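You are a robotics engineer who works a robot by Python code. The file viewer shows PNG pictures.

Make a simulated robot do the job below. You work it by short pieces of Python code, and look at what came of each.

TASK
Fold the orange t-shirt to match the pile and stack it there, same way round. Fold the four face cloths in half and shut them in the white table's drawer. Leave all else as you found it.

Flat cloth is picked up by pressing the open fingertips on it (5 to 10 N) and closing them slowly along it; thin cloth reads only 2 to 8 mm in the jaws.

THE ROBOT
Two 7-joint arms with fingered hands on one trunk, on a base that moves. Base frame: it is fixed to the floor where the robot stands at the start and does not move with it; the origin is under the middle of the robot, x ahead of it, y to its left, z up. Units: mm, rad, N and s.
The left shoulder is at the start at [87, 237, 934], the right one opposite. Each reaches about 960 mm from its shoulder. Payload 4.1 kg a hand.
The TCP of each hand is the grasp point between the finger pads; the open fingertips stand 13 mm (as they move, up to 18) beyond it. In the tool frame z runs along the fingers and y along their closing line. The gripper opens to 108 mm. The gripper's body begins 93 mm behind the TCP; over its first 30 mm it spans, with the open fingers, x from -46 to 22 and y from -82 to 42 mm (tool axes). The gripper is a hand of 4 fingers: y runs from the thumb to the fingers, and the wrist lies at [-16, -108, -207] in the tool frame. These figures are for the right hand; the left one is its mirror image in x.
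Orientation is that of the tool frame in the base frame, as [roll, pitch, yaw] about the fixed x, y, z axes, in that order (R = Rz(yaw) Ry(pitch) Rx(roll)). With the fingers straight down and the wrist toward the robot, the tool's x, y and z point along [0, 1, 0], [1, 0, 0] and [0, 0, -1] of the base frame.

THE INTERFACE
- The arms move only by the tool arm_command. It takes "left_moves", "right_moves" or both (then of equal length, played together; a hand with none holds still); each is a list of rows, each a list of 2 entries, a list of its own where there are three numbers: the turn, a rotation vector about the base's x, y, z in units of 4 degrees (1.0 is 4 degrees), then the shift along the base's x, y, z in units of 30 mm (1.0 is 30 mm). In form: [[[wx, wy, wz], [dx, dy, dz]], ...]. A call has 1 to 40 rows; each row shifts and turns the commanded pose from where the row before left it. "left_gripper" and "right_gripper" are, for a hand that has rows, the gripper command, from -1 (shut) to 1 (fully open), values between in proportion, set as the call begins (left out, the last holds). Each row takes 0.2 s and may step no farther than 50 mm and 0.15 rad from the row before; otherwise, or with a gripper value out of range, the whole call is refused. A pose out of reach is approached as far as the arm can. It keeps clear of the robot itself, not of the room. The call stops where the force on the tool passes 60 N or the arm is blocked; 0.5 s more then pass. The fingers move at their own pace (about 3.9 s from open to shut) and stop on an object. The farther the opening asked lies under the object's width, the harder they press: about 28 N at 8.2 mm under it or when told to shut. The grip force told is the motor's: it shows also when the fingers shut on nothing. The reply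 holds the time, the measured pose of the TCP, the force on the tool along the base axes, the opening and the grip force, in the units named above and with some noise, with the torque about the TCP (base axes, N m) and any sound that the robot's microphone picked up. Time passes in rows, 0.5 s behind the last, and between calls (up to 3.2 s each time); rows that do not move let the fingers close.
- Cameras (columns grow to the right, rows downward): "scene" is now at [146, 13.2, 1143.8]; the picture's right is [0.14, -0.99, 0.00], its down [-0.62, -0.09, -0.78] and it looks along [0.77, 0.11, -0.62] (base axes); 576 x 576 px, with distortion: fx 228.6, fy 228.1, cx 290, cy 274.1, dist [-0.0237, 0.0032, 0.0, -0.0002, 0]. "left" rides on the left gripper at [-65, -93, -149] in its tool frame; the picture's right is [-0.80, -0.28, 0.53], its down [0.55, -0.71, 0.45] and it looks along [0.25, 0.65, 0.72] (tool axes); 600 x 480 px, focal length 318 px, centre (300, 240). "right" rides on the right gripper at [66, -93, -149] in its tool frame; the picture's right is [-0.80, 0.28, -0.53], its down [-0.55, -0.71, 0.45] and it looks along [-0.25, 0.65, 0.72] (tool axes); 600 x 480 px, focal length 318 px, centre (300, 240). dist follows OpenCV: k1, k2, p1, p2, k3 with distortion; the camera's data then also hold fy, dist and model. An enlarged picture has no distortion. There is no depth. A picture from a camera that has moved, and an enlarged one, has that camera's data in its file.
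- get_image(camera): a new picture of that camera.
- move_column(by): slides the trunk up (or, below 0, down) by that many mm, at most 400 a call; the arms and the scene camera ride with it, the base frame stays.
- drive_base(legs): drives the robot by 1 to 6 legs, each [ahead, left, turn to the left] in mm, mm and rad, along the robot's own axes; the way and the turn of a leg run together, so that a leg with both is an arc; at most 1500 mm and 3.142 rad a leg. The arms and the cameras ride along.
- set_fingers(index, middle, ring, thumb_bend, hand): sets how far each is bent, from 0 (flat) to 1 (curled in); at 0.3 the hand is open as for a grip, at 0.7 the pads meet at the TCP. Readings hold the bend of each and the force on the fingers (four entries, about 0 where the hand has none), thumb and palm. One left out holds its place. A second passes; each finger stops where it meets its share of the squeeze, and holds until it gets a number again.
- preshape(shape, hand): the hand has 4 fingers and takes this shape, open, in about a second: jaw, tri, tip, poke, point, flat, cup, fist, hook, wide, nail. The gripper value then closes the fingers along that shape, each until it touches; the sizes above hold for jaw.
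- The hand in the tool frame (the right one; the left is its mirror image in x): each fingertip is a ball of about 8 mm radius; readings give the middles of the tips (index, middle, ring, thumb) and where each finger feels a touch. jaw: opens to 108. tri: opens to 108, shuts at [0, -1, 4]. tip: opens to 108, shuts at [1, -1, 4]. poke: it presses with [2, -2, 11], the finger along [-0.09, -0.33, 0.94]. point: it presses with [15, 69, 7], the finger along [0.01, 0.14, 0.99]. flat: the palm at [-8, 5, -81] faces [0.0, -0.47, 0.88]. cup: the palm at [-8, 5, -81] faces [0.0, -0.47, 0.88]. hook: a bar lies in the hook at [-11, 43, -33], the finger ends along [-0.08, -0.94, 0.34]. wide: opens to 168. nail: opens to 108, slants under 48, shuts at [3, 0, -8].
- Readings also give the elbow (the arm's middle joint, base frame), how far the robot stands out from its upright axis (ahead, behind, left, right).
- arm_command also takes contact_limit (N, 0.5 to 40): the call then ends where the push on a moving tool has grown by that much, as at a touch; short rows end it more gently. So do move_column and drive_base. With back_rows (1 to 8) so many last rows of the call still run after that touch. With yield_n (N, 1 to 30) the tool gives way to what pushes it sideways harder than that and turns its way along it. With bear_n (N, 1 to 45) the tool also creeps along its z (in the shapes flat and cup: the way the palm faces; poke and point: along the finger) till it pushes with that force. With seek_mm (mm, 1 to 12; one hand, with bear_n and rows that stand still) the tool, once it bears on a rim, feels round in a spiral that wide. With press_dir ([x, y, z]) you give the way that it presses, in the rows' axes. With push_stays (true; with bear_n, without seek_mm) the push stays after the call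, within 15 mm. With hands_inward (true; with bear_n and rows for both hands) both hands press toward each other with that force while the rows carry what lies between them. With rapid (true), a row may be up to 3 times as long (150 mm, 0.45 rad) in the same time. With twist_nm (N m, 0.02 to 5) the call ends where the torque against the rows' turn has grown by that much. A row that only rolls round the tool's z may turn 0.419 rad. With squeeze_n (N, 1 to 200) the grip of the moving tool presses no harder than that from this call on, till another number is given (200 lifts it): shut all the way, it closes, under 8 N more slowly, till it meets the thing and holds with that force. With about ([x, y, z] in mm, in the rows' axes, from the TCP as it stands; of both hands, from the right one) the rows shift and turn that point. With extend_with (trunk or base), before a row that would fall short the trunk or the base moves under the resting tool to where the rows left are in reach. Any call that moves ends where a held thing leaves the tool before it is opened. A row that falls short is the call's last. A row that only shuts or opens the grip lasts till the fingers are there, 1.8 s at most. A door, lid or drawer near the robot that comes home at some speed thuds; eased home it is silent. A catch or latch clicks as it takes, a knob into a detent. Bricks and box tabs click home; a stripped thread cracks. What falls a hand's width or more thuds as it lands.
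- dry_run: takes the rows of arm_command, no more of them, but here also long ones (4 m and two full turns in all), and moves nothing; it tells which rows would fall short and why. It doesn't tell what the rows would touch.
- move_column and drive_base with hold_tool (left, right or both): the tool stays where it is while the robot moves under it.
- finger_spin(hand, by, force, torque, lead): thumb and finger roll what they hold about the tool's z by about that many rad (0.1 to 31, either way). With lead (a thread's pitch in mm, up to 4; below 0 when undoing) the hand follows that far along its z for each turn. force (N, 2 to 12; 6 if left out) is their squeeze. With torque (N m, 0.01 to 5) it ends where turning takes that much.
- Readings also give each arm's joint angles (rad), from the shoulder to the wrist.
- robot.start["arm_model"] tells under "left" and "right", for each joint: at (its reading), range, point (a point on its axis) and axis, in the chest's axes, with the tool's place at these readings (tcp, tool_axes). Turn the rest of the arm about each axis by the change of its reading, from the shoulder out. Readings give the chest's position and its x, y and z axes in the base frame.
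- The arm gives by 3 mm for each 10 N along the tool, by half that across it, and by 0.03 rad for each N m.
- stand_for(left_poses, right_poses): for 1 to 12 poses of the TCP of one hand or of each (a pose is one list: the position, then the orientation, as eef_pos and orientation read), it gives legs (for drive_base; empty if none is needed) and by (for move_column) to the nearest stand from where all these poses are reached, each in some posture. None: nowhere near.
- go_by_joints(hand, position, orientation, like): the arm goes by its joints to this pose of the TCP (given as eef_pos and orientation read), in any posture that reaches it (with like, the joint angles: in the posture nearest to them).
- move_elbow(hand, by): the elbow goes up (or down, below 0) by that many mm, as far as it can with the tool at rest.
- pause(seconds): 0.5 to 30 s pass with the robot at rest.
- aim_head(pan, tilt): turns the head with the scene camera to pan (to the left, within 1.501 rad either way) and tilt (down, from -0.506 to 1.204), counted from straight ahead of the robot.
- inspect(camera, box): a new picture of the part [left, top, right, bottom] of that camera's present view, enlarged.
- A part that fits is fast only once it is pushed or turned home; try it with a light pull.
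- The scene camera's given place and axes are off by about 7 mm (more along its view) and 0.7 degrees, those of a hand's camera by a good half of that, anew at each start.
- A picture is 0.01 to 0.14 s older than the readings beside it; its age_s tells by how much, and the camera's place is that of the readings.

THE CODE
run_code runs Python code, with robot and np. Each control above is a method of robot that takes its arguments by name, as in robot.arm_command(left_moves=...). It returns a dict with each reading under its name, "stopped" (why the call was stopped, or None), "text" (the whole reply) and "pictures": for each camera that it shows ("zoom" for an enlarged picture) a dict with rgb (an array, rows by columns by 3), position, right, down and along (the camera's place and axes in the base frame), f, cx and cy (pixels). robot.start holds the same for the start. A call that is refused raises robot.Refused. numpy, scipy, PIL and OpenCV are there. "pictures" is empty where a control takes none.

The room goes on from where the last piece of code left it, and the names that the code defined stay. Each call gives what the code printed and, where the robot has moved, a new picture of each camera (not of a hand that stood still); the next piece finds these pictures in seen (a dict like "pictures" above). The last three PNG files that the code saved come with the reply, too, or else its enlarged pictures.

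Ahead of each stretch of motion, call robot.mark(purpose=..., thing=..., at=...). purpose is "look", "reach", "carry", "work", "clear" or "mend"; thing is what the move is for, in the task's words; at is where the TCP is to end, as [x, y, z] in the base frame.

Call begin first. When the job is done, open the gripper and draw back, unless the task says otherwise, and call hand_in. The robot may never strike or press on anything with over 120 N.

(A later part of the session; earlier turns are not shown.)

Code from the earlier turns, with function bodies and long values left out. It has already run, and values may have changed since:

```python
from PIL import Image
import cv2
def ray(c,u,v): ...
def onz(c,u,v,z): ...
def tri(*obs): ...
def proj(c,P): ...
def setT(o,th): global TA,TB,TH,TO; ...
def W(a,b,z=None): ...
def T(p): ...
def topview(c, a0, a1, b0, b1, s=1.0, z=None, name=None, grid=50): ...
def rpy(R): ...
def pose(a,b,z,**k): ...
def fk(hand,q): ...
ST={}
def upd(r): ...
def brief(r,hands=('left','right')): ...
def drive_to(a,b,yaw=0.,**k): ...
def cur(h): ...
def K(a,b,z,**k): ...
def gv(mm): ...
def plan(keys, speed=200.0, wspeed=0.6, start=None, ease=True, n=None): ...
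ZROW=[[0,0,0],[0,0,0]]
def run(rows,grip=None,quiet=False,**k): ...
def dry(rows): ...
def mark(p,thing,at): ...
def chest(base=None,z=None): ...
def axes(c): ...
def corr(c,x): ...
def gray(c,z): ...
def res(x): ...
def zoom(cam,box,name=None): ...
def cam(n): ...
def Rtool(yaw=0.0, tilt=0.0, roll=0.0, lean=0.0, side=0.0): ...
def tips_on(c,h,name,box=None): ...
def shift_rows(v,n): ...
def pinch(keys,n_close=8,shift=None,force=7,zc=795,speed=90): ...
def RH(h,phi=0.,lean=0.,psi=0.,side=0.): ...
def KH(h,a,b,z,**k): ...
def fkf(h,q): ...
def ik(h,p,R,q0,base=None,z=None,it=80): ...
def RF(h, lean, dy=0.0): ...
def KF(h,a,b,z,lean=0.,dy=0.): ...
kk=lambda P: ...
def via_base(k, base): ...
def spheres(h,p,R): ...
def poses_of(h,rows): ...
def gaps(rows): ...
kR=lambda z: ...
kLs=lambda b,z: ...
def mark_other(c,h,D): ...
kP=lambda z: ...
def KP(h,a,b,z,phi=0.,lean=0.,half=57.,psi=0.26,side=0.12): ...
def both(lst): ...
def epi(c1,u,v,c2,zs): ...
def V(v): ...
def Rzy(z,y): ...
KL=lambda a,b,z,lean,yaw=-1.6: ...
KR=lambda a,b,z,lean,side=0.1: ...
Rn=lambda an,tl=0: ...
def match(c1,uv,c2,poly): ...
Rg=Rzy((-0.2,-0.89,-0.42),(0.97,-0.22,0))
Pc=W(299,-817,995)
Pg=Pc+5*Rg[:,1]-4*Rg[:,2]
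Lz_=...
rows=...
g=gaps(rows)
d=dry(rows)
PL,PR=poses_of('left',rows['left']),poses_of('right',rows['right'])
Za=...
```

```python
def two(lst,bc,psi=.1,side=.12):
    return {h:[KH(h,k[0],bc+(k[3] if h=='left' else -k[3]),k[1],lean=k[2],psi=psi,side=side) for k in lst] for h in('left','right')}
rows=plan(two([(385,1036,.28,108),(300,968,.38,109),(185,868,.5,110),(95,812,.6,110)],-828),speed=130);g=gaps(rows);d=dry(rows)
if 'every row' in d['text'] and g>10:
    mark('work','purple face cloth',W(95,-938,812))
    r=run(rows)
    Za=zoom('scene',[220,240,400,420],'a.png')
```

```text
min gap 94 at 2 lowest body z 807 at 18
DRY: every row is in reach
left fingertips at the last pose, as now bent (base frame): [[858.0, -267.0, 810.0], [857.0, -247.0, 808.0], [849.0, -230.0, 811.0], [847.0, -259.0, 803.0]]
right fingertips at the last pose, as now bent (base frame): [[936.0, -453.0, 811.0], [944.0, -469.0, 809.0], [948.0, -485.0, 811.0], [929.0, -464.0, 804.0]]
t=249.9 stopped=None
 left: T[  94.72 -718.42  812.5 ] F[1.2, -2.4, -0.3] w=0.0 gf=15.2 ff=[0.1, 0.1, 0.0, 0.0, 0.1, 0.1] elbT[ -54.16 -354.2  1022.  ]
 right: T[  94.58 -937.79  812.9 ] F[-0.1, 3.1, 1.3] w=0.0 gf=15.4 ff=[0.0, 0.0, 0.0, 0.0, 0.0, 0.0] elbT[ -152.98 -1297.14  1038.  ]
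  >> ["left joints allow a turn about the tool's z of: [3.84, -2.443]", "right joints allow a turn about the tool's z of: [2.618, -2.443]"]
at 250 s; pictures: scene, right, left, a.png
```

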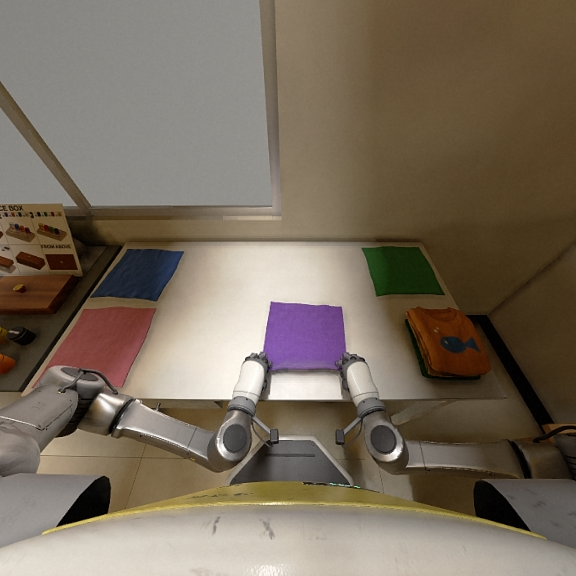

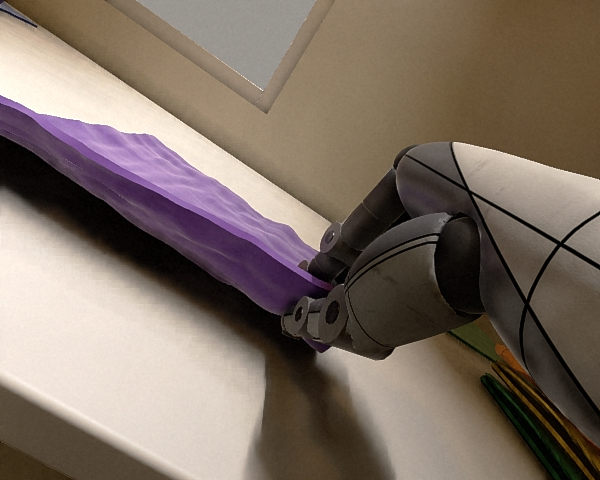

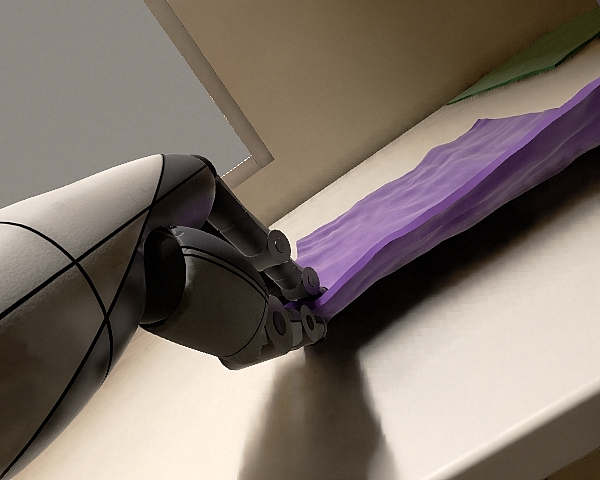

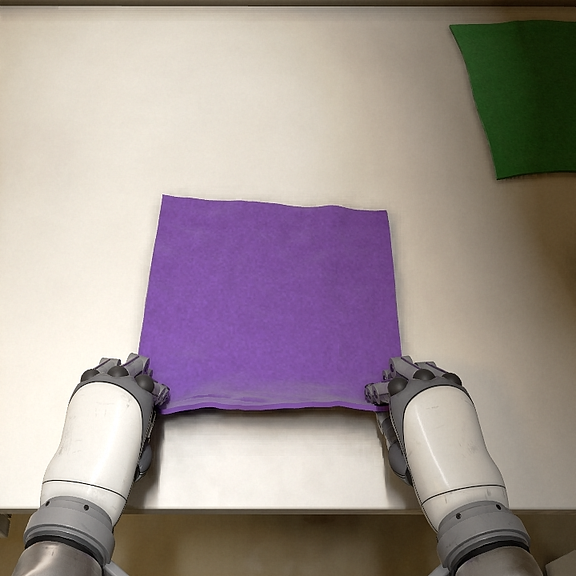

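```python
BASE=(-275,-290,0)
mark('clear','purple face cloth',W(45,-945,850))
ks=two([(50,816,.6,112),(45,880,.45,114)],-828)
for h,b in(('left',-48),('right',-262)): ks[h].append(via_base(KH(h,440,b,900,psi=.1,side=.1),BASE))
pre=plan({h:ks[h][:2] for h in ks},speed=90)
r=run({h:[ZROW]*4+pre[h] for h in pre},grip=22,quiet=True)
Zpu=zoom('scene',[240,280,380,420],'a.png')
mark('reach','blue face cloth',W(440,-262,900))
rows=plan({h:ks[h][2:] for h in ks},speed=220);gaps(rows)
r=run(rows,grip=52,quiet=True)
r=drive_to(*BASE);brief(r)
Zs=zoom('scene',[150,200,390,440],'b.png')
```

```text
>> ["left joints allow a turn about the tool's z of: [3.491, -1.745]", "right joints allow a turn about the tool's z of: [1.92, -2.269]"]
min gap 85 at 11 lowest body z 885 at 0
  >> ["left joints allow a turn about the tool's z of: [1.745, -2.443]", "right joints allow a turn about the tool's z of: [1.571, -0.873]"]
base T [-277.85 -299.85    0.  ] yaw 0.01 None
t=260.6 stopped=None
 left: T[436.25 -54.56 898.7 ] F[-0.4, 0.0, 1.6] w=51.0 gf=0.2 ff=[0.0, 0.0, 0.1, 0.1, 0.0, 0.0] elbT[  95.4  186.5 1265. ]
 right: T[ 438.03 -269.85  899.6 ] F[-1.2, 0.4, 1.1] w=49.6 gf=0.0 ff=[0.0, 0.1, 0.0, 0.0, 0.1, 0.0] elbT[ 135.5  -599.28 1120.  ]
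at 261 s; pictures: scene, right, left, a.png, b.png
```

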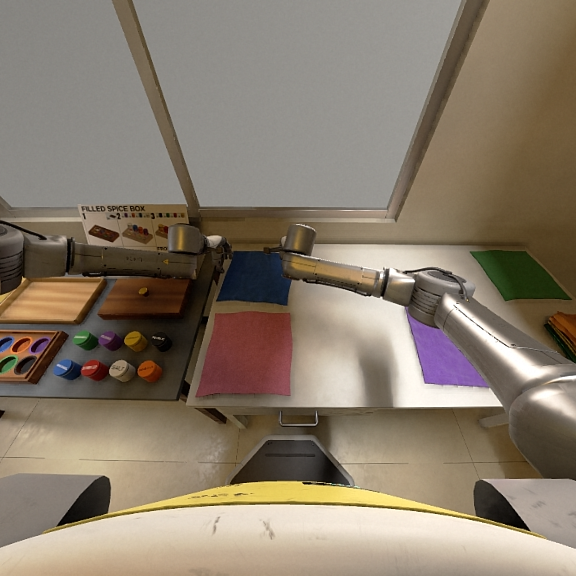

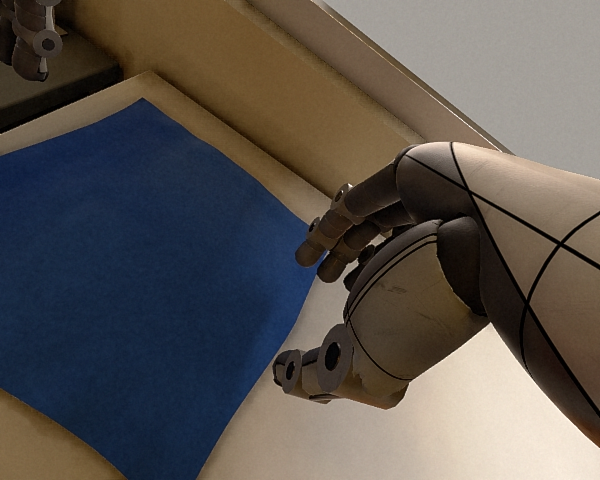

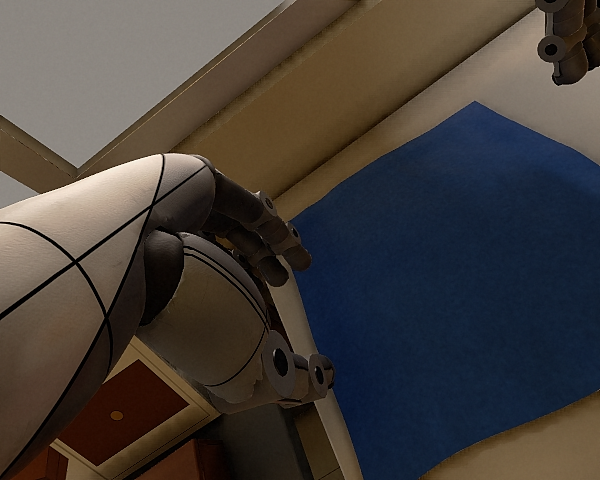

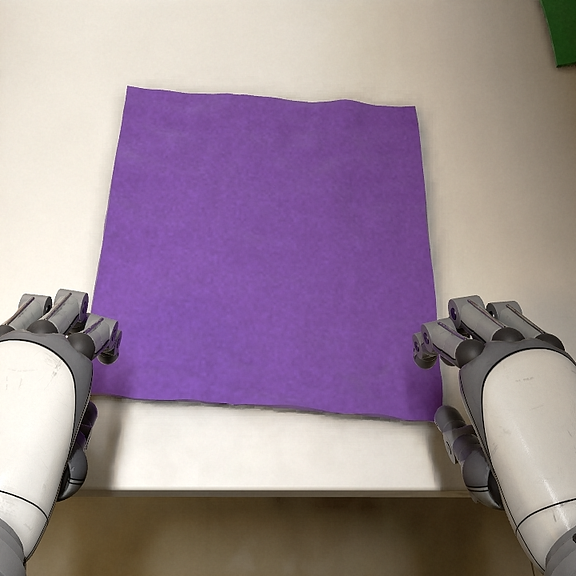

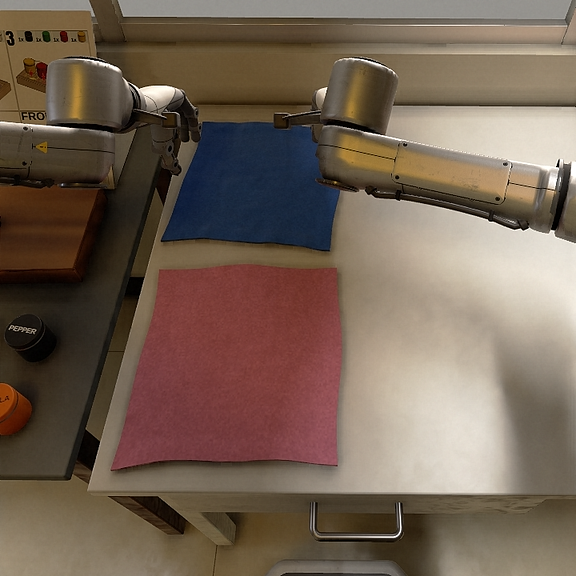

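```python
Rc=cam('right');Lc=cam('left')
I=Image.new('RGB',(1440,720))
I.paste(topview(Lc,310,670,-330,30,2,z=784,grid=25),(0,0));I.paste(topview(Rc,310,670,-330,30,2,z=784,grid=25),(720,0));I.save('a.png')
topview(Zs,-50,680,-430,170,1.4,z=784,grid=50,name='b.png')
for nm,c,uv in[('FR',Lc,(476,101)),('FL',Rc,(141,97)),('NL',Zs,(161,240)),('NR',Zs,(330,250)),('FLs',Zs,(203,122))]:print(nm,T(onz(c,*uv,784)))
```

```text
FR [ 604.12 -300.68  784.  ]
FL [624.67 -25.01 784.  ]
NL [349.32 -11.8  784.  ]
NR [ 334.47 -281.59  784.  ]
FLs [622.07 -32.03 784.  ]
at 261 s; pictures: a.png, b.png
```

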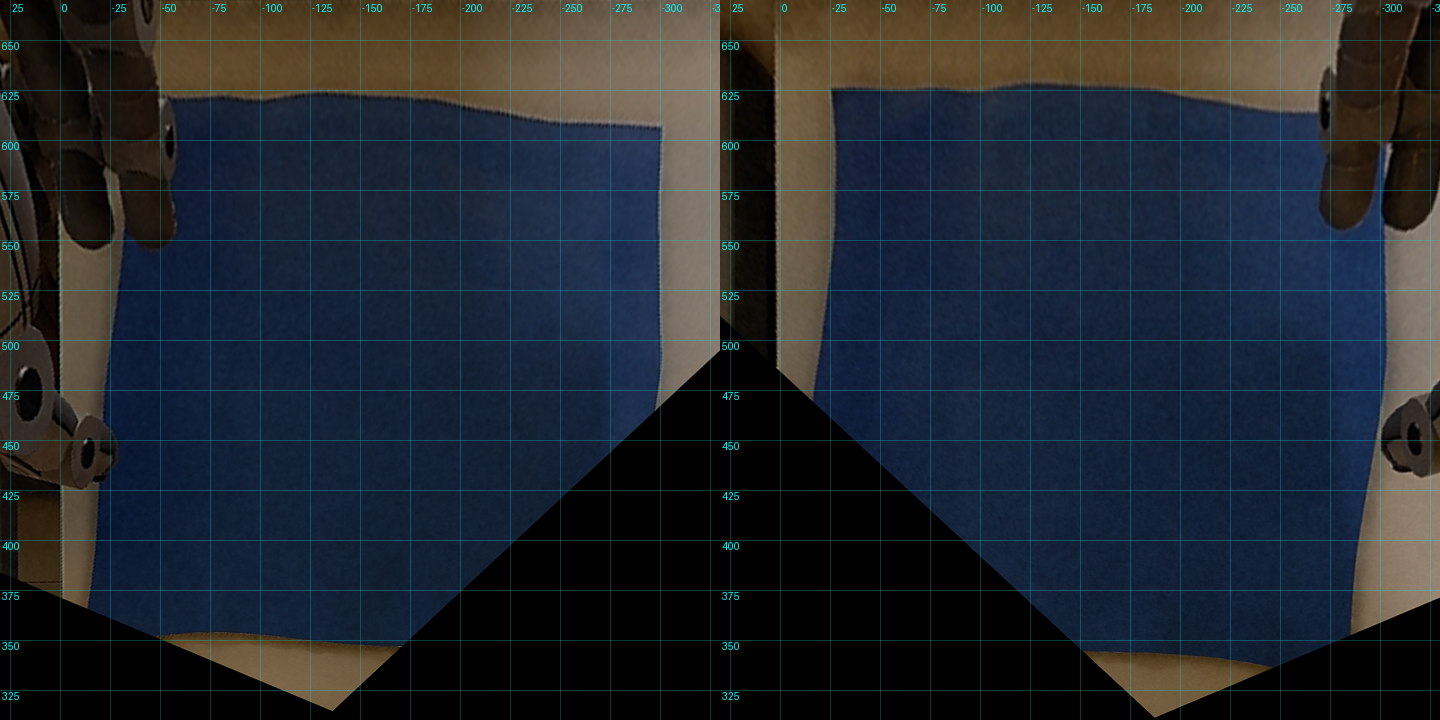

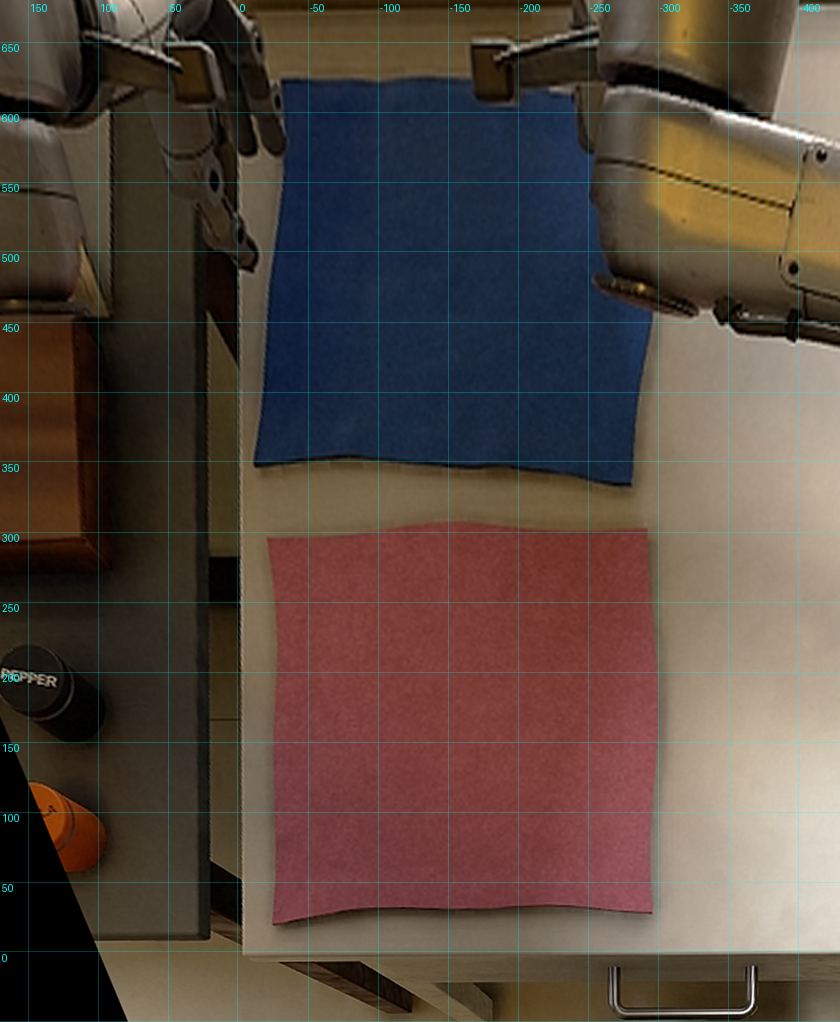

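```python
def KC(h,a,b,z,phi=0.,lean=0.,half=105.,psi=0.,side=0.06): return KP(h,a,b,z,phi=phi,lean=lean,half=half,psi=psi,side=side)
def duo(lst): return {h:[KC(h,*k[:3],**k[3]) for k in lst] for h in('left','right')}
def mid_pinch(a,b,phi,thing,half=105.,force=7):
    mark('reach',thing,KC('right',a,b,795,phi=phi,half=half)[0])
    rows=plan(duo([(a,b,830,dict(phi=phi,half=half)),(a,b,796,dict(phi=phi,half=half))]),speed=130)
    d=dry(rows)
    if 'every row' not in d['text']: return None
    r=run(rows,quiet=True)
    r=run({h:[ZROW]*4 for h in('left','right')},bear_n=force)
    mark('work',thing,KC('right',a,b,795,phi=phi,half=half)[0])
    r=run({h:[ZROW]*11 for h in('left','right')},grip=0,bear_n=force,squeeze_n=15)
    print(ST['left_fingertips'],ST['right_fingertips']);return r
r=mid_pinch(478,-159,-0.06,'blue face cloth')
Zs=zoom('scene',[190,220,330,360],'a.png')
```

```text
DRY: every row is in reach
left fingertips at the last pose, as now bent (base frame): [[1009.0, 504.0, 792.0], [1003.0, 522.0, 792.0], [998.0, 539.0, 795.0], [941.0, 495.0, 794.0]]
right fingertips at the last pose, as now bent (base frame): [[1068.0, 322.0, 793.0], [1073.0, 304.0, 792.0], [1080.0, 287.0, 795.0], [1007.0, 290.0, 793.0]]
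  >> ["left joints allow a turn about the tool's z of: [0.873, -1.047]", "right joints allow a turn about the tool's z of: [0.698, -0.873]"]
t=263.8 stopped=None
 left: T[484.78 -54.89 795.2 ] F[0.6, -0.5, 7.1] w=51.3 gf=0.1 ff=[0.0, 0.1, 0.0, 0.0, 0.0, 0.0] elbT[ 120.96  117.41 1186.  ]
 right: T[ 471.96 -264.13  795.5 ] F[-1.9, 0.1, 7.1] w=52.4 gf=0.1 ff=[0.0, 0.0, 0.0, 0.0, 0.1, 0.0] elbT[ 121.16 -515.26 1090.  ]
  >> ["left joints allow a turn about the tool's z of: [0.873, -1.047]", "right joints allow a turn about the tool's z of: [0.698, -0.873]"]
t=268.9 stopped=None
 left: T[484.43 -55.5  796.8 ] F[1.1, -1.2, 7.2] w=0.0 gf=14.8 ff=[0.2, 0.1, 0.0, 0.0, 0.0, 0.0] elbT[ 120.96  117.41 1187.  ]
 right: T[ 471.75 -263.84  796.8 ] F[-0.1, 1.6, 7.7] w=0.0 gf=15.0 ff=[0.1, 0.0, 0.0, 0.0, 0.0, 0.1] elbT[ 121.52 -514.33 1091.  ]
  >> ["left joints allow a turn about the tool's z of: [0.873, -1.047]", "right joints allow a turn about the tool's z of: [0.698, -0.873]"]
[[-11.9, -0.5, 3.7], [10.8, 2.0, 5.3], [26.6, 0.4, 0.5], [0.5, -12.5, 4.3]] [[10.9, 2.1, 4.8], [-9.9, 5.8, 4.5], [-26.7, 1.3, -0.2], [-0.3, -15.2, 3.8]]
at 269 s; pictures: scene, right, left, a.png
```

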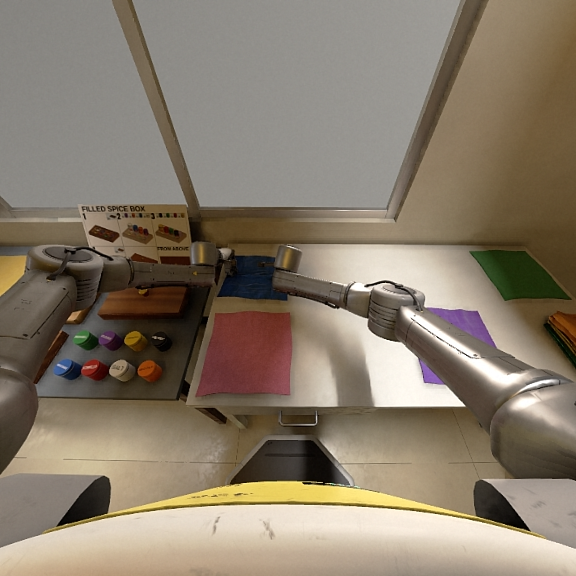

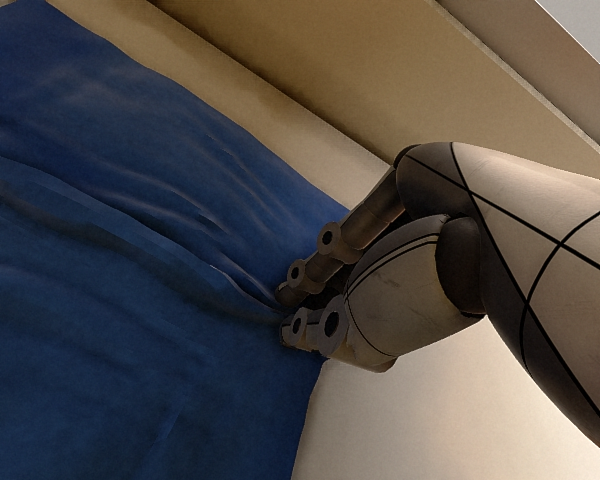

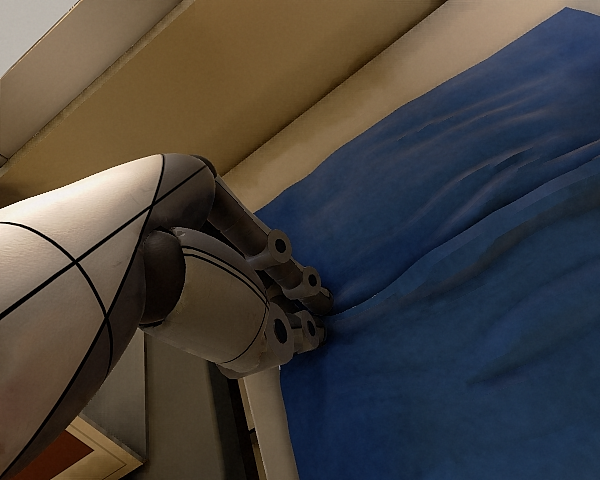

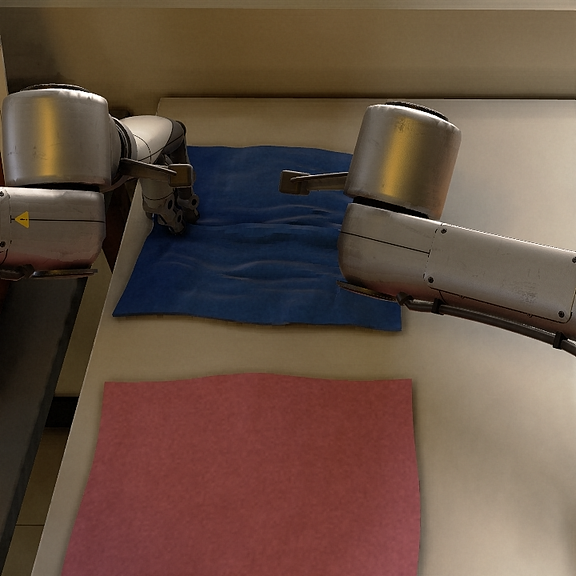

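```python
mark('carry','blue face cloth',W(440,-290,940))
r=run(plan(duo([(476,-159,860,dict(phi=-.06)),(450,-175,940,dict(phi=-.02,lean=.1))]),speed=110))
print(ST['left_fingertips'],ST['right_fingertips'])
Zs=zoom('scene',[190,200,330,340],'a.png')
```

```text
t=271.3 stopped=None
 left: T[451.65 -68.98 937.  ] F[0.7, -0.6, 0.9] w=0.0 gf=15.0 ff=[0.0, 0.1, 0.0, 0.0, 0.0, 0.0] elbT[ 100.26  182.45 1271.  ]
 right: T[ 447.3  -279.93  936.9 ] F[-1.4, 2.4, 1.0] w=0.0 gf=15.1 ff=[0.1, 0.1, 0.0, 0.0, 0.0, 0.1] elbT[ 138.09 -598.15 1125.  ]
  >> ["left joints allow a turn about the tool's z of: [2.094, -2.618]", "right joints allow a turn about the tool's z of: [1.047, -1.047]"]
[[-11.9, -0.5, 3.7], [9.2, 3.4, 5.4], [26.6, 0.4, 0.5], [-1.1, -11.7, 3.8]] [[10.9, 2.1, 4.8], [-9.7, 6.3, 6.3], [-26.7, 1.3, -0.2], [-0.5, -13.0, 4.1]]
at 271 s; pictures: scene, right, left, a.png
```

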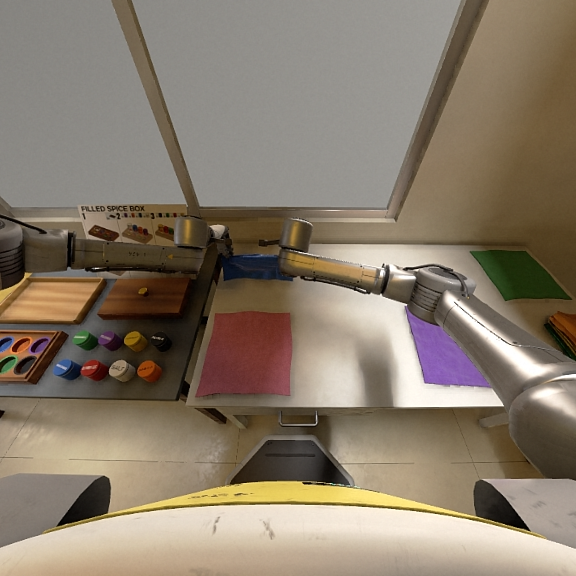

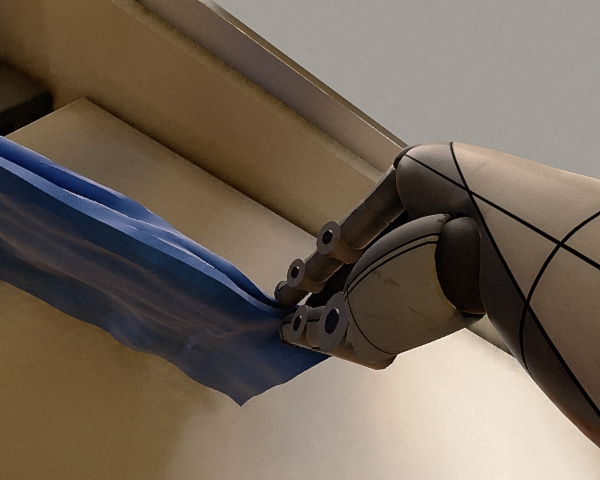

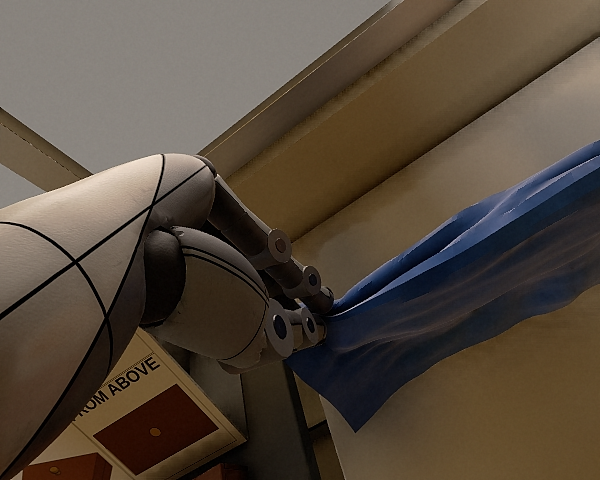

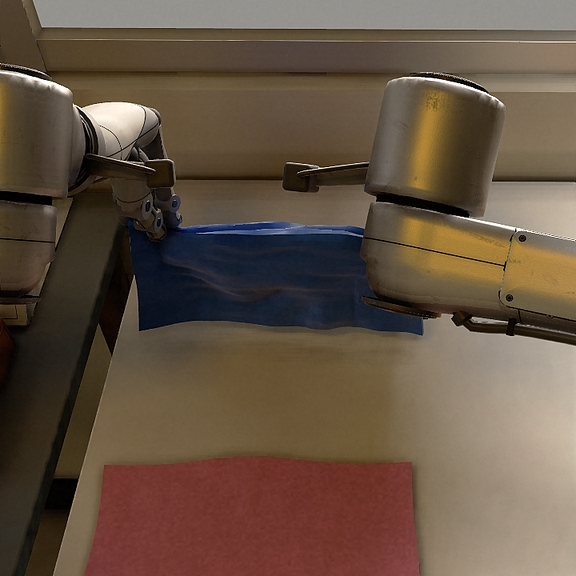

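```python
BASE=(-520,-340,0)
ks={h:[via_base(KC(h,150,-520,940,lean=.35),BASE)] for h in('left','right')}
rows=plan(ks,speed=170);g=gaps(rows);d=dry(rows)
if 'every row' in d['text']:
    mark('carry','blue face cloth',W(150,-625,940))
    r=run(rows,quiet=True)
    r=drive_to(*BASE);brief(r)
    Zs=zoom('scene',[230,230,390,390],'a.png')
    dry(plan(duo([(125,-520,900,dict(lean=.45)),(60,-520,850,dict(lean=.6)),(-10,-520,800,dict(lean=.75)),(-60,-520,810,dict(lean=.75))])))
```

```text
min gap 49 at 0 lowest body z 950 at 10
DRY: every row is in reach
left fingertips at the last pose, as now bent (base frame): [[1009.0, 166.0, 937.0], [1005.0, 187.0, 936.0], [995.0, 202.0, 939.0], [994.0, 173.0, 932.0]]
right fingertips at the last pose, as now bent (base frame): [[1081.0, -7.0, 938.0], [1093.0, -23.0, 936.0], [1094.0, -43.0, 939.0], [1072.0, -22.0, 932.0]]
  >> ["left joints allow a turn about the tool's z of: [4.014, -1.745]", "right joints allow a turn about the tool's z of: [1.047, -5.934]"]
base T [-520.95 -339.17    0.  ] yaw 0.001 None
t=278.5 stopped=None
 left: T[ 147.36 -412.22  940.5 ] F[0.8, -0.6, 1.6] w=0.0 gf=15.0 ff=[0.0, 0.0, 0.0, 0.1, 0.0, 0.1] elbT[ -79.66  -57.45 1179.  ]
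 right: T[ 148.16 -622.61  939.9 ] F[-1.8, 1.1, -0.2] w=0.0 gf=15.0 ff=[0.0, 0.0, 0.0, 0.0, 0.0, 0.1] elbT[-271.99 -879.97 1147.  ]
DRY: every row is in reach
left fingertips at the last pose, as now bent (base frame): [[605.0, -42.0, 808.0], [602.0, -21.0, 808.0], [590.0, -6.0, 810.0], [594.0, -34.0, 800.0]]
right fingertips at the last pose, as now bent (base frame): [[675.0, -214.0, 809.0], [687.0, -232.0, 810.0], [686.0, -252.0, 810.0], [668.0, -230.0, 798.0]]
at 279 s; pictures: scene, right, left, a.png
```

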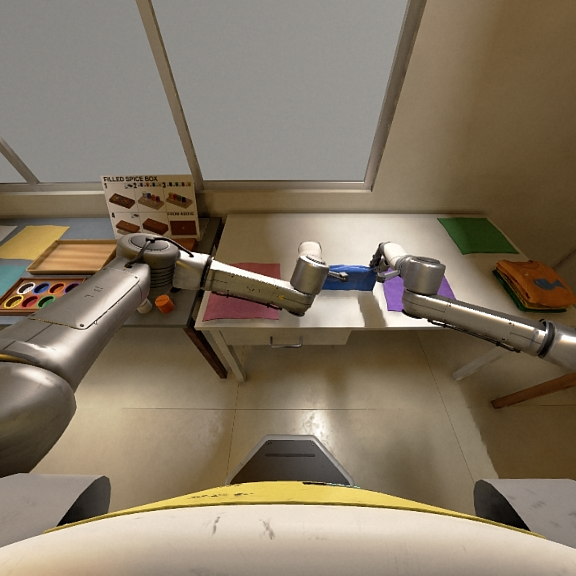

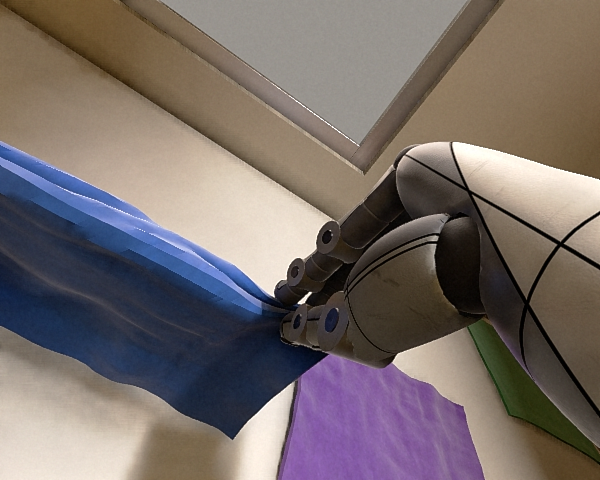

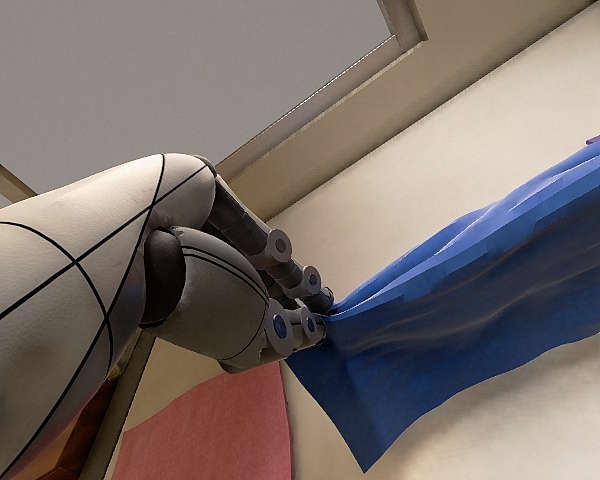

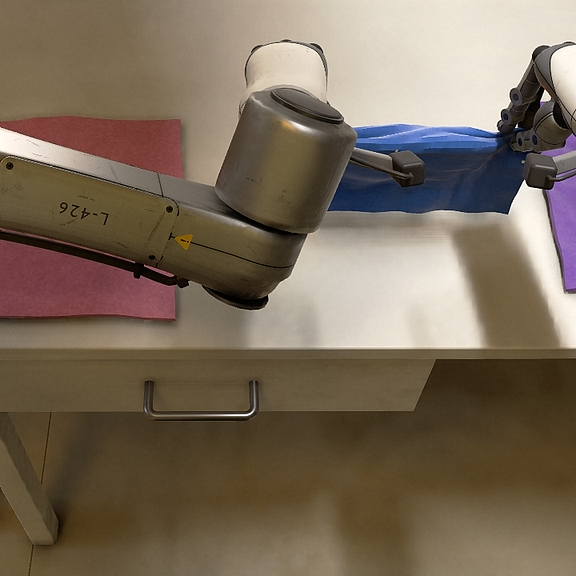

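```python
rows=plan(duo([(130,-518,903,dict(lean=.43)),(70,-518,853,dict(lean=.58)),(-8,-518,803,dict(lean=.72))]),speed=100);gaps(rows)
mark('carry','blue face cloth',W(-8,-623,803))
r=run(rows)
zoom('scene',[290,260,410,380],'a.png')
mark('clear','blue face cloth',W(-75,-623,830))
pre=plan(duo([(-50,-518,806,dict(lean=.72)),(-85,-518,830,dict(lean=.72))]),speed=80)
r=run({h:[ZROW]*4+pre[h] for h in pre},grip=26)
Zs=zoom('scene',[250,260,410,420],'b.png');topview(Zs,-100,200,-700,-220,2,z=788,name='c.png',grid=25);
```

```text
min gap 49 at 3 lowest body z 791 at 12
t=282.2 stopped=None
 left: T[  -8.5 -412.8  803.8] F[-0.3, -3.3, 1.4] w=0.0 gf=15.5 ff=[0.1, 0.0, 0.0, 0.0, 0.1, 0.0] elbT[-167.82  -90.57 1041.  ]
 right: T[  -8.87 -622.09  804.2 ] F[-1.4, 1.6, 1.4] w=0.0 gf=15.2 ff=[0.1, 0.1, 0.0, 0.1, 0.0, 0.0] elbT[-464.29 -838.99 1025.  ]
  >> ["left joints allow a turn about the tool's z of: [3.142, -1.396]", "right joints allow a turn about the tool's z of: [1.047, -2.618]"]
t=285.7 stopped=None
 left: T[ -84.86 -412.52  830.3 ] F[0.1, -2.5, 0.5] w=26.9 gf=0.1 ff=[0.0, 0.0, 0.0, 0.0, 0.0, 0.0] elbT[-235.22  -65.23  989.  ]
 right: T[ -84.76 -623.61  829.8 ] F[-1.4, 0.2, 0.4] w=26.2 gf=0.1 ff=[0.1, 0.0, 0.0, 0.0, 0.0, 0.0] elbT[-522.28 -858.15 1053.  ]
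  >> ["left joints allow a turn about the tool's z of: [2.793, -1.222]", "right joints allow a turn about the tool's z of: [1.047, -5.411]"]
at 286 s; pictures: scene, right, left, a.png, b.png, c.png
```

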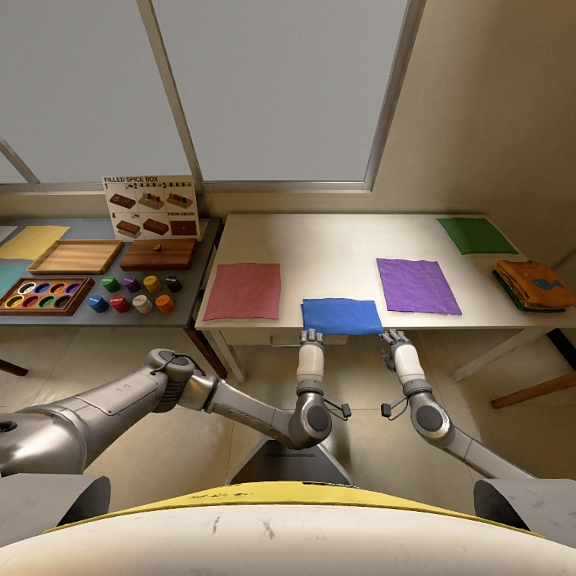

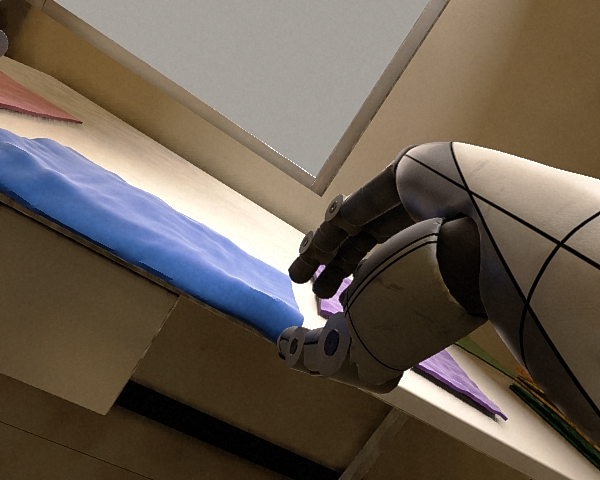

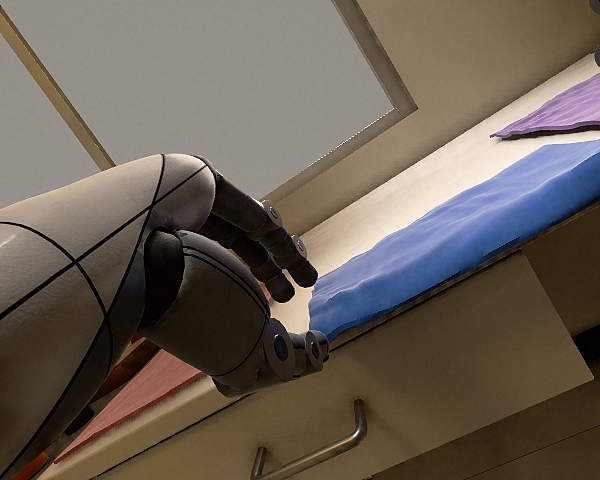

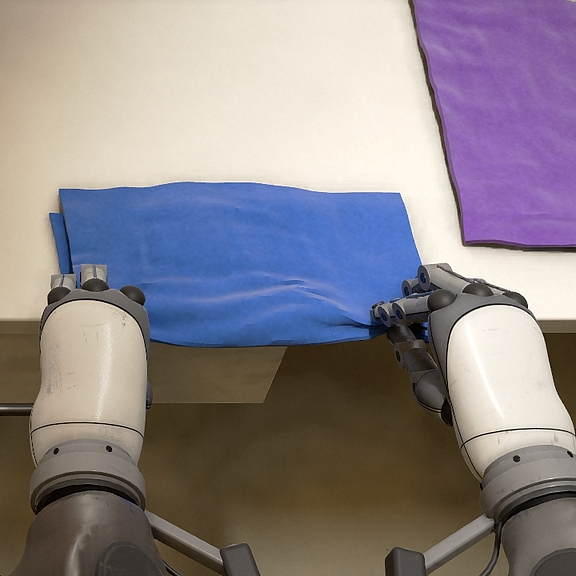

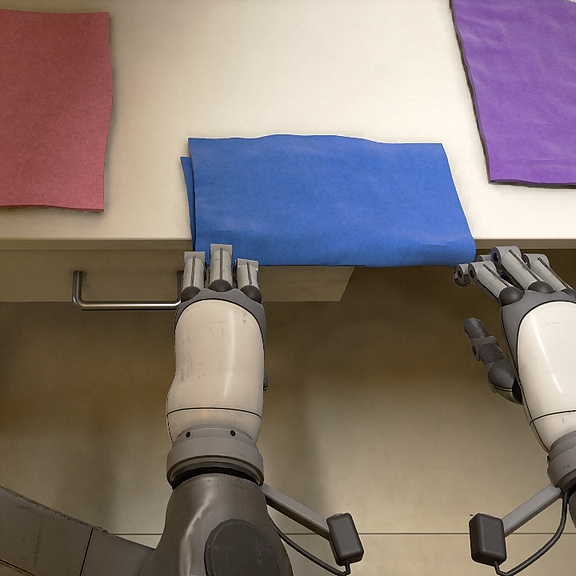

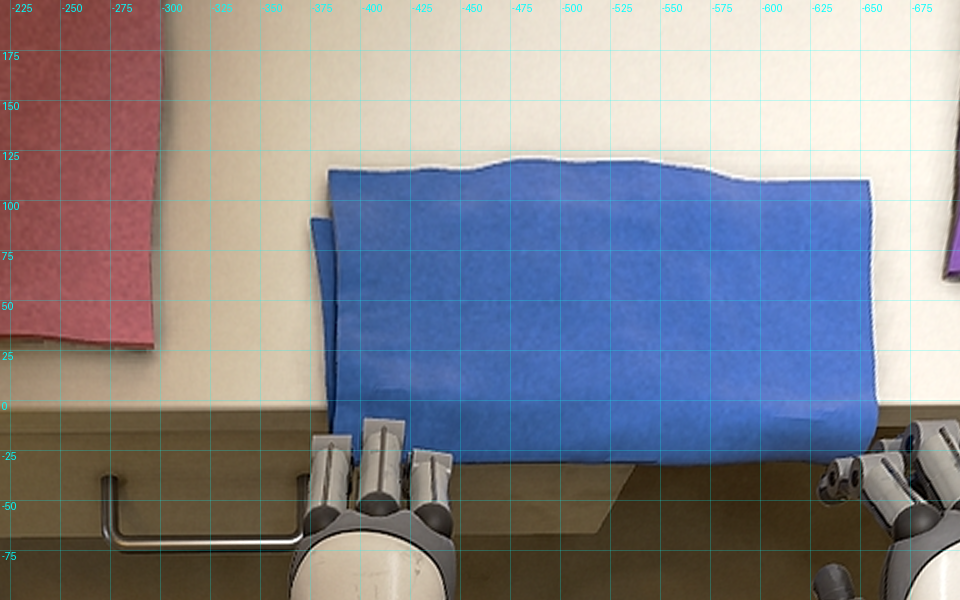

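```python
Zb=zoom('scene',[295,280,391,345])
I=np.array(topview(Zb,-50,140,-680,-360,3.5,z=788,grid=0)).astype(float)
g=I.sum(2);m=I[...,2]>I[...,0]+40
hp=cv2.GaussianBlur(g,(0,0),3)-cv2.GaussianBlur(g,(0,0),25)
Image.fromarray(np.clip(128+hp*6,0,255).astype(np.uint8)).save('a.png');Image.fromarray(I.astype(np.uint8)).save('b.png')
zoom('left',[300,120,600,360],'c.png');
```

```text
at 286 s; pictures: a.png, b.png, c.png
```

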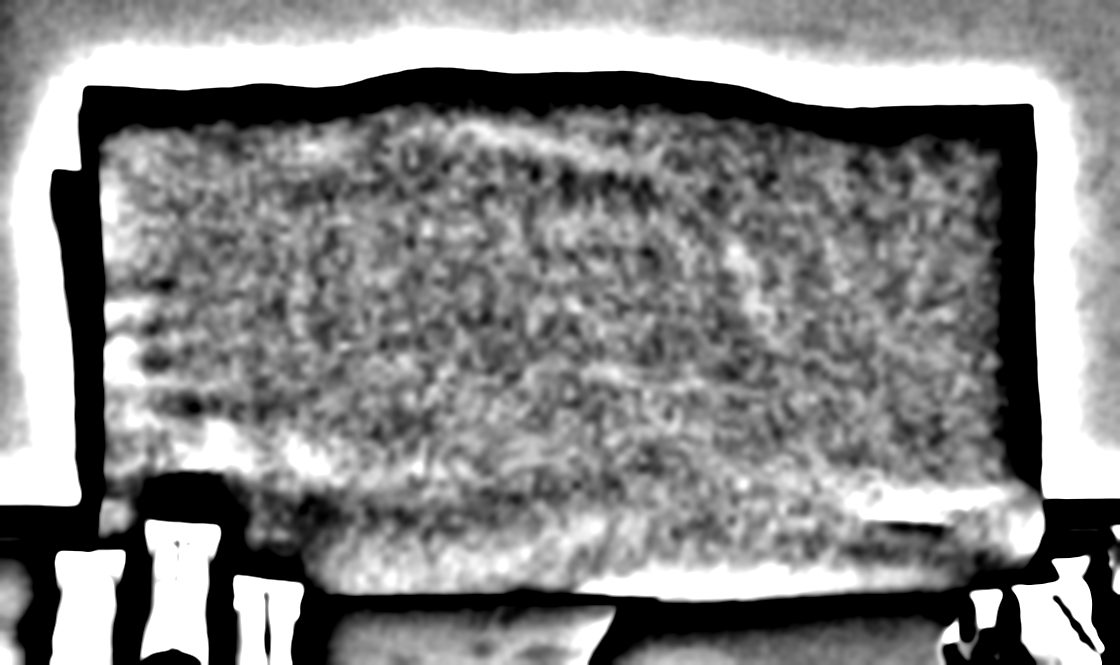

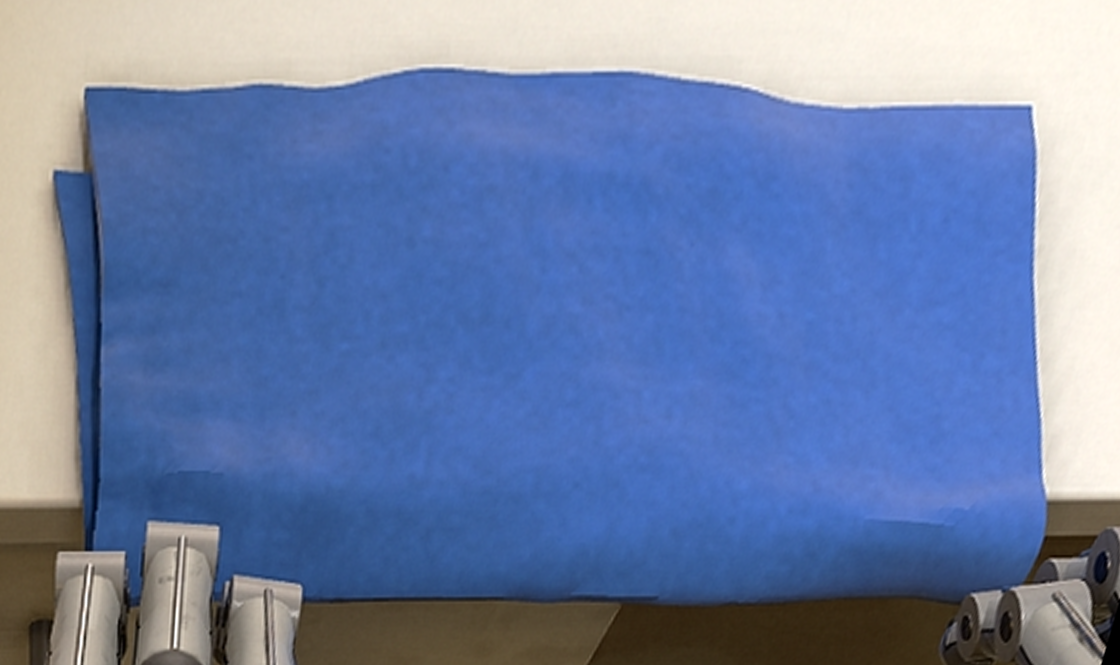

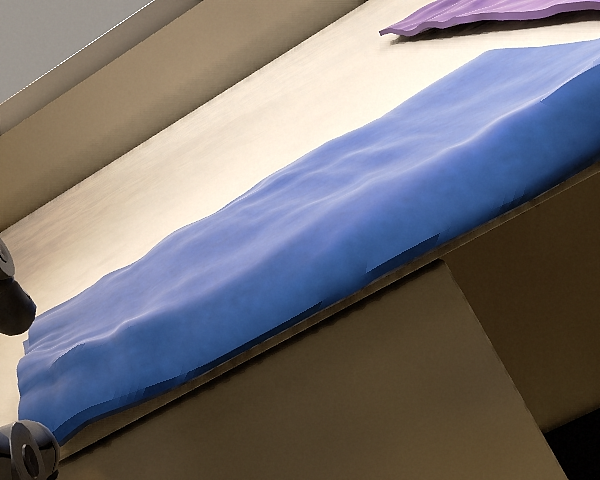

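```python
mark('mend','blue face cloth',W(80,-608,803))
def kk2(lst): return {'left':[KH('left',a,-425,z,lean=l,side=.06) for a,_,z,l in lst],'right':[KH('right',a,-612,z,lean=l,side=.06) for _,a,z,l in lst]}
rows=plan(kk2([(20,20,865,.15),(95,90,830,-.4),(95,90,803,-.4)]),speed=160,wspeed=.7);gaps(rows);d=dry(rows)
if 'every row' in d['text']:
    r=run(rows)
    zoom('left',[200,200,420,400],'a.png')
```

```text
min gap 25 at 7 lowest body z 811 at 12
DRY: every row is in reach
left fingertips at the last pose, as now bent (base frame): [[767.0, 13.0, 791.0], [760.0, 29.0, 790.0], [754.0, 47.0, 792.0], [727.0, 8.0, 807.0]]
right fingertips at the last pose, as now bent (base frame): [[824.0, -146.0, 791.0], [830.0, -163.0, 790.0], [838.0, -180.0, 792.0], [792.0, -169.0, 807.0]]
t=288.7 stopped=None
 left: T[  94.94 -425.94  802.9 ] F[-0.7, -0.1, 4.6] w=26.9 gf=0.1 ff=[0.0, 0.0, 0.1, 0.0, 0.0, 0.1] elbT[-130.26 -123.54 1085.  ]
 right: T[  90.42 -611.8   803.6 ] F[0.0, 1.2, 1.3] w=25.8 gf=0.0 ff=[0.0, 0.0, 0.0, 0.0, 0.0, 0.0] elbT[-204.23 -824.9  1137.  ]
  >> ["left joints allow a turn about the tool's z of: [1.396, -0.698]", "right joints allow a turn about the tool's z of: [0.698, -1.571]"]
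at 289 s; pictures: scene, right, left, a.png
```

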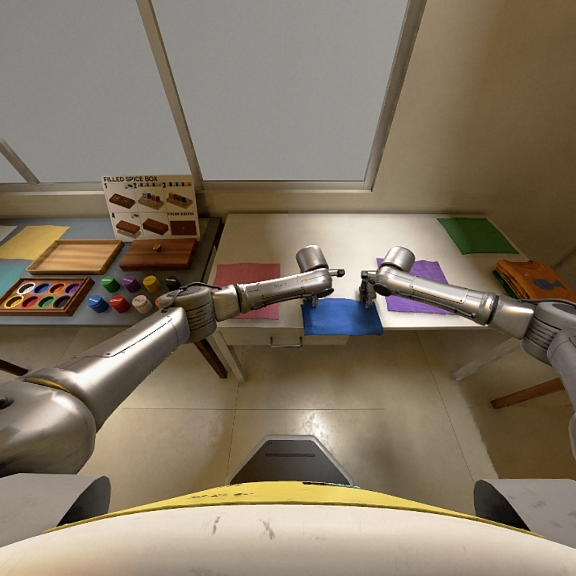

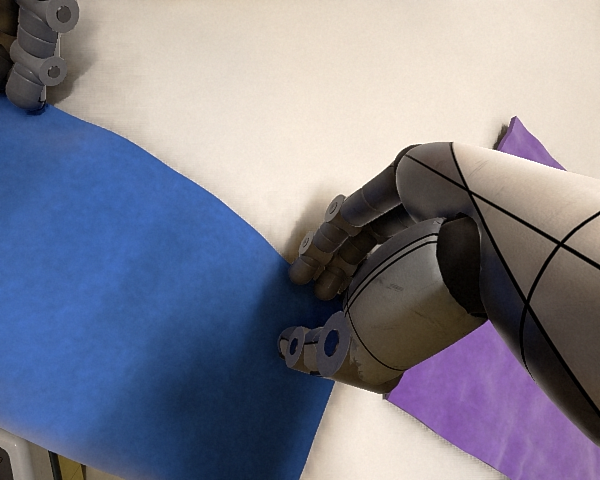

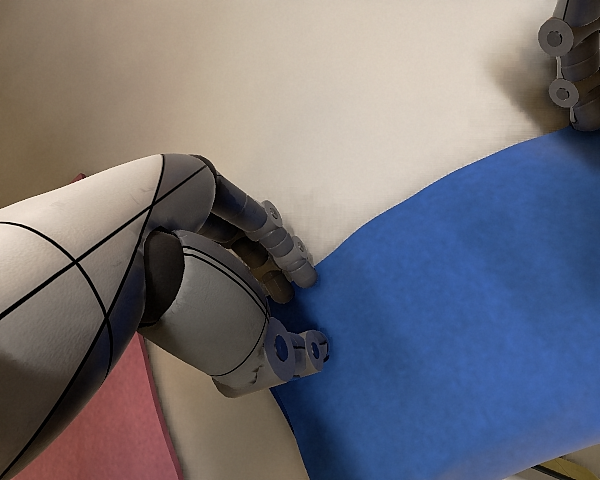

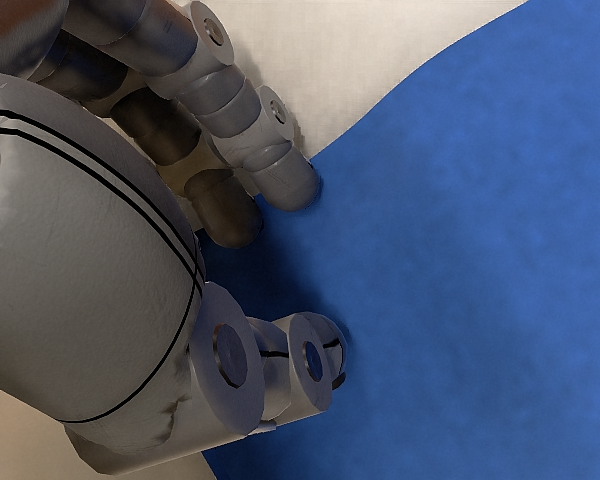

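```python
r=run({'left':shift_rows(-20*TA,5)+shift_rows([0,0,36],3),'right':shift_rows([0,0,-1],1)+shift_rows(-13*TA,4)+shift_rows([0,0,37],3)})
Zs=zoom('scene',[240,270,400,400],'a.png');topview(Zs,-100,200,-700,-220,2,z=788,name='c.png',grid=25)
Zh=zoom('scene',[225,310,365,370],'b.png')
```

```text
t=290.6 stopped=None
 left: T[  74.85 -425.69  838.3 ] F[-0.6, 1.8, 0.1] w=26.9 gf=0.0 ff=[0.0, 0.0, 0.0, 0.1, 0.1, 0.1] elbT[-126.32 -102.53 1089.  ]
 right: T[  76.83 -612.49  838.6 ] F[-0.8, 0.1, -1.9] w=26.9 gf=0.0 ff=[0.0, 0.0, 0.0, 0.0, 0.0, 0.1] elbT[-212.09 -842.22 1153.  ]
  >> ["left joints allow a turn about the tool's z of: [1.745, -0.698]", "right joints allow a turn about the tool's z of: [0.698, -1.92]"]
at 291 s; pictures: scene, right, left, a.png, c.png, b.png
```

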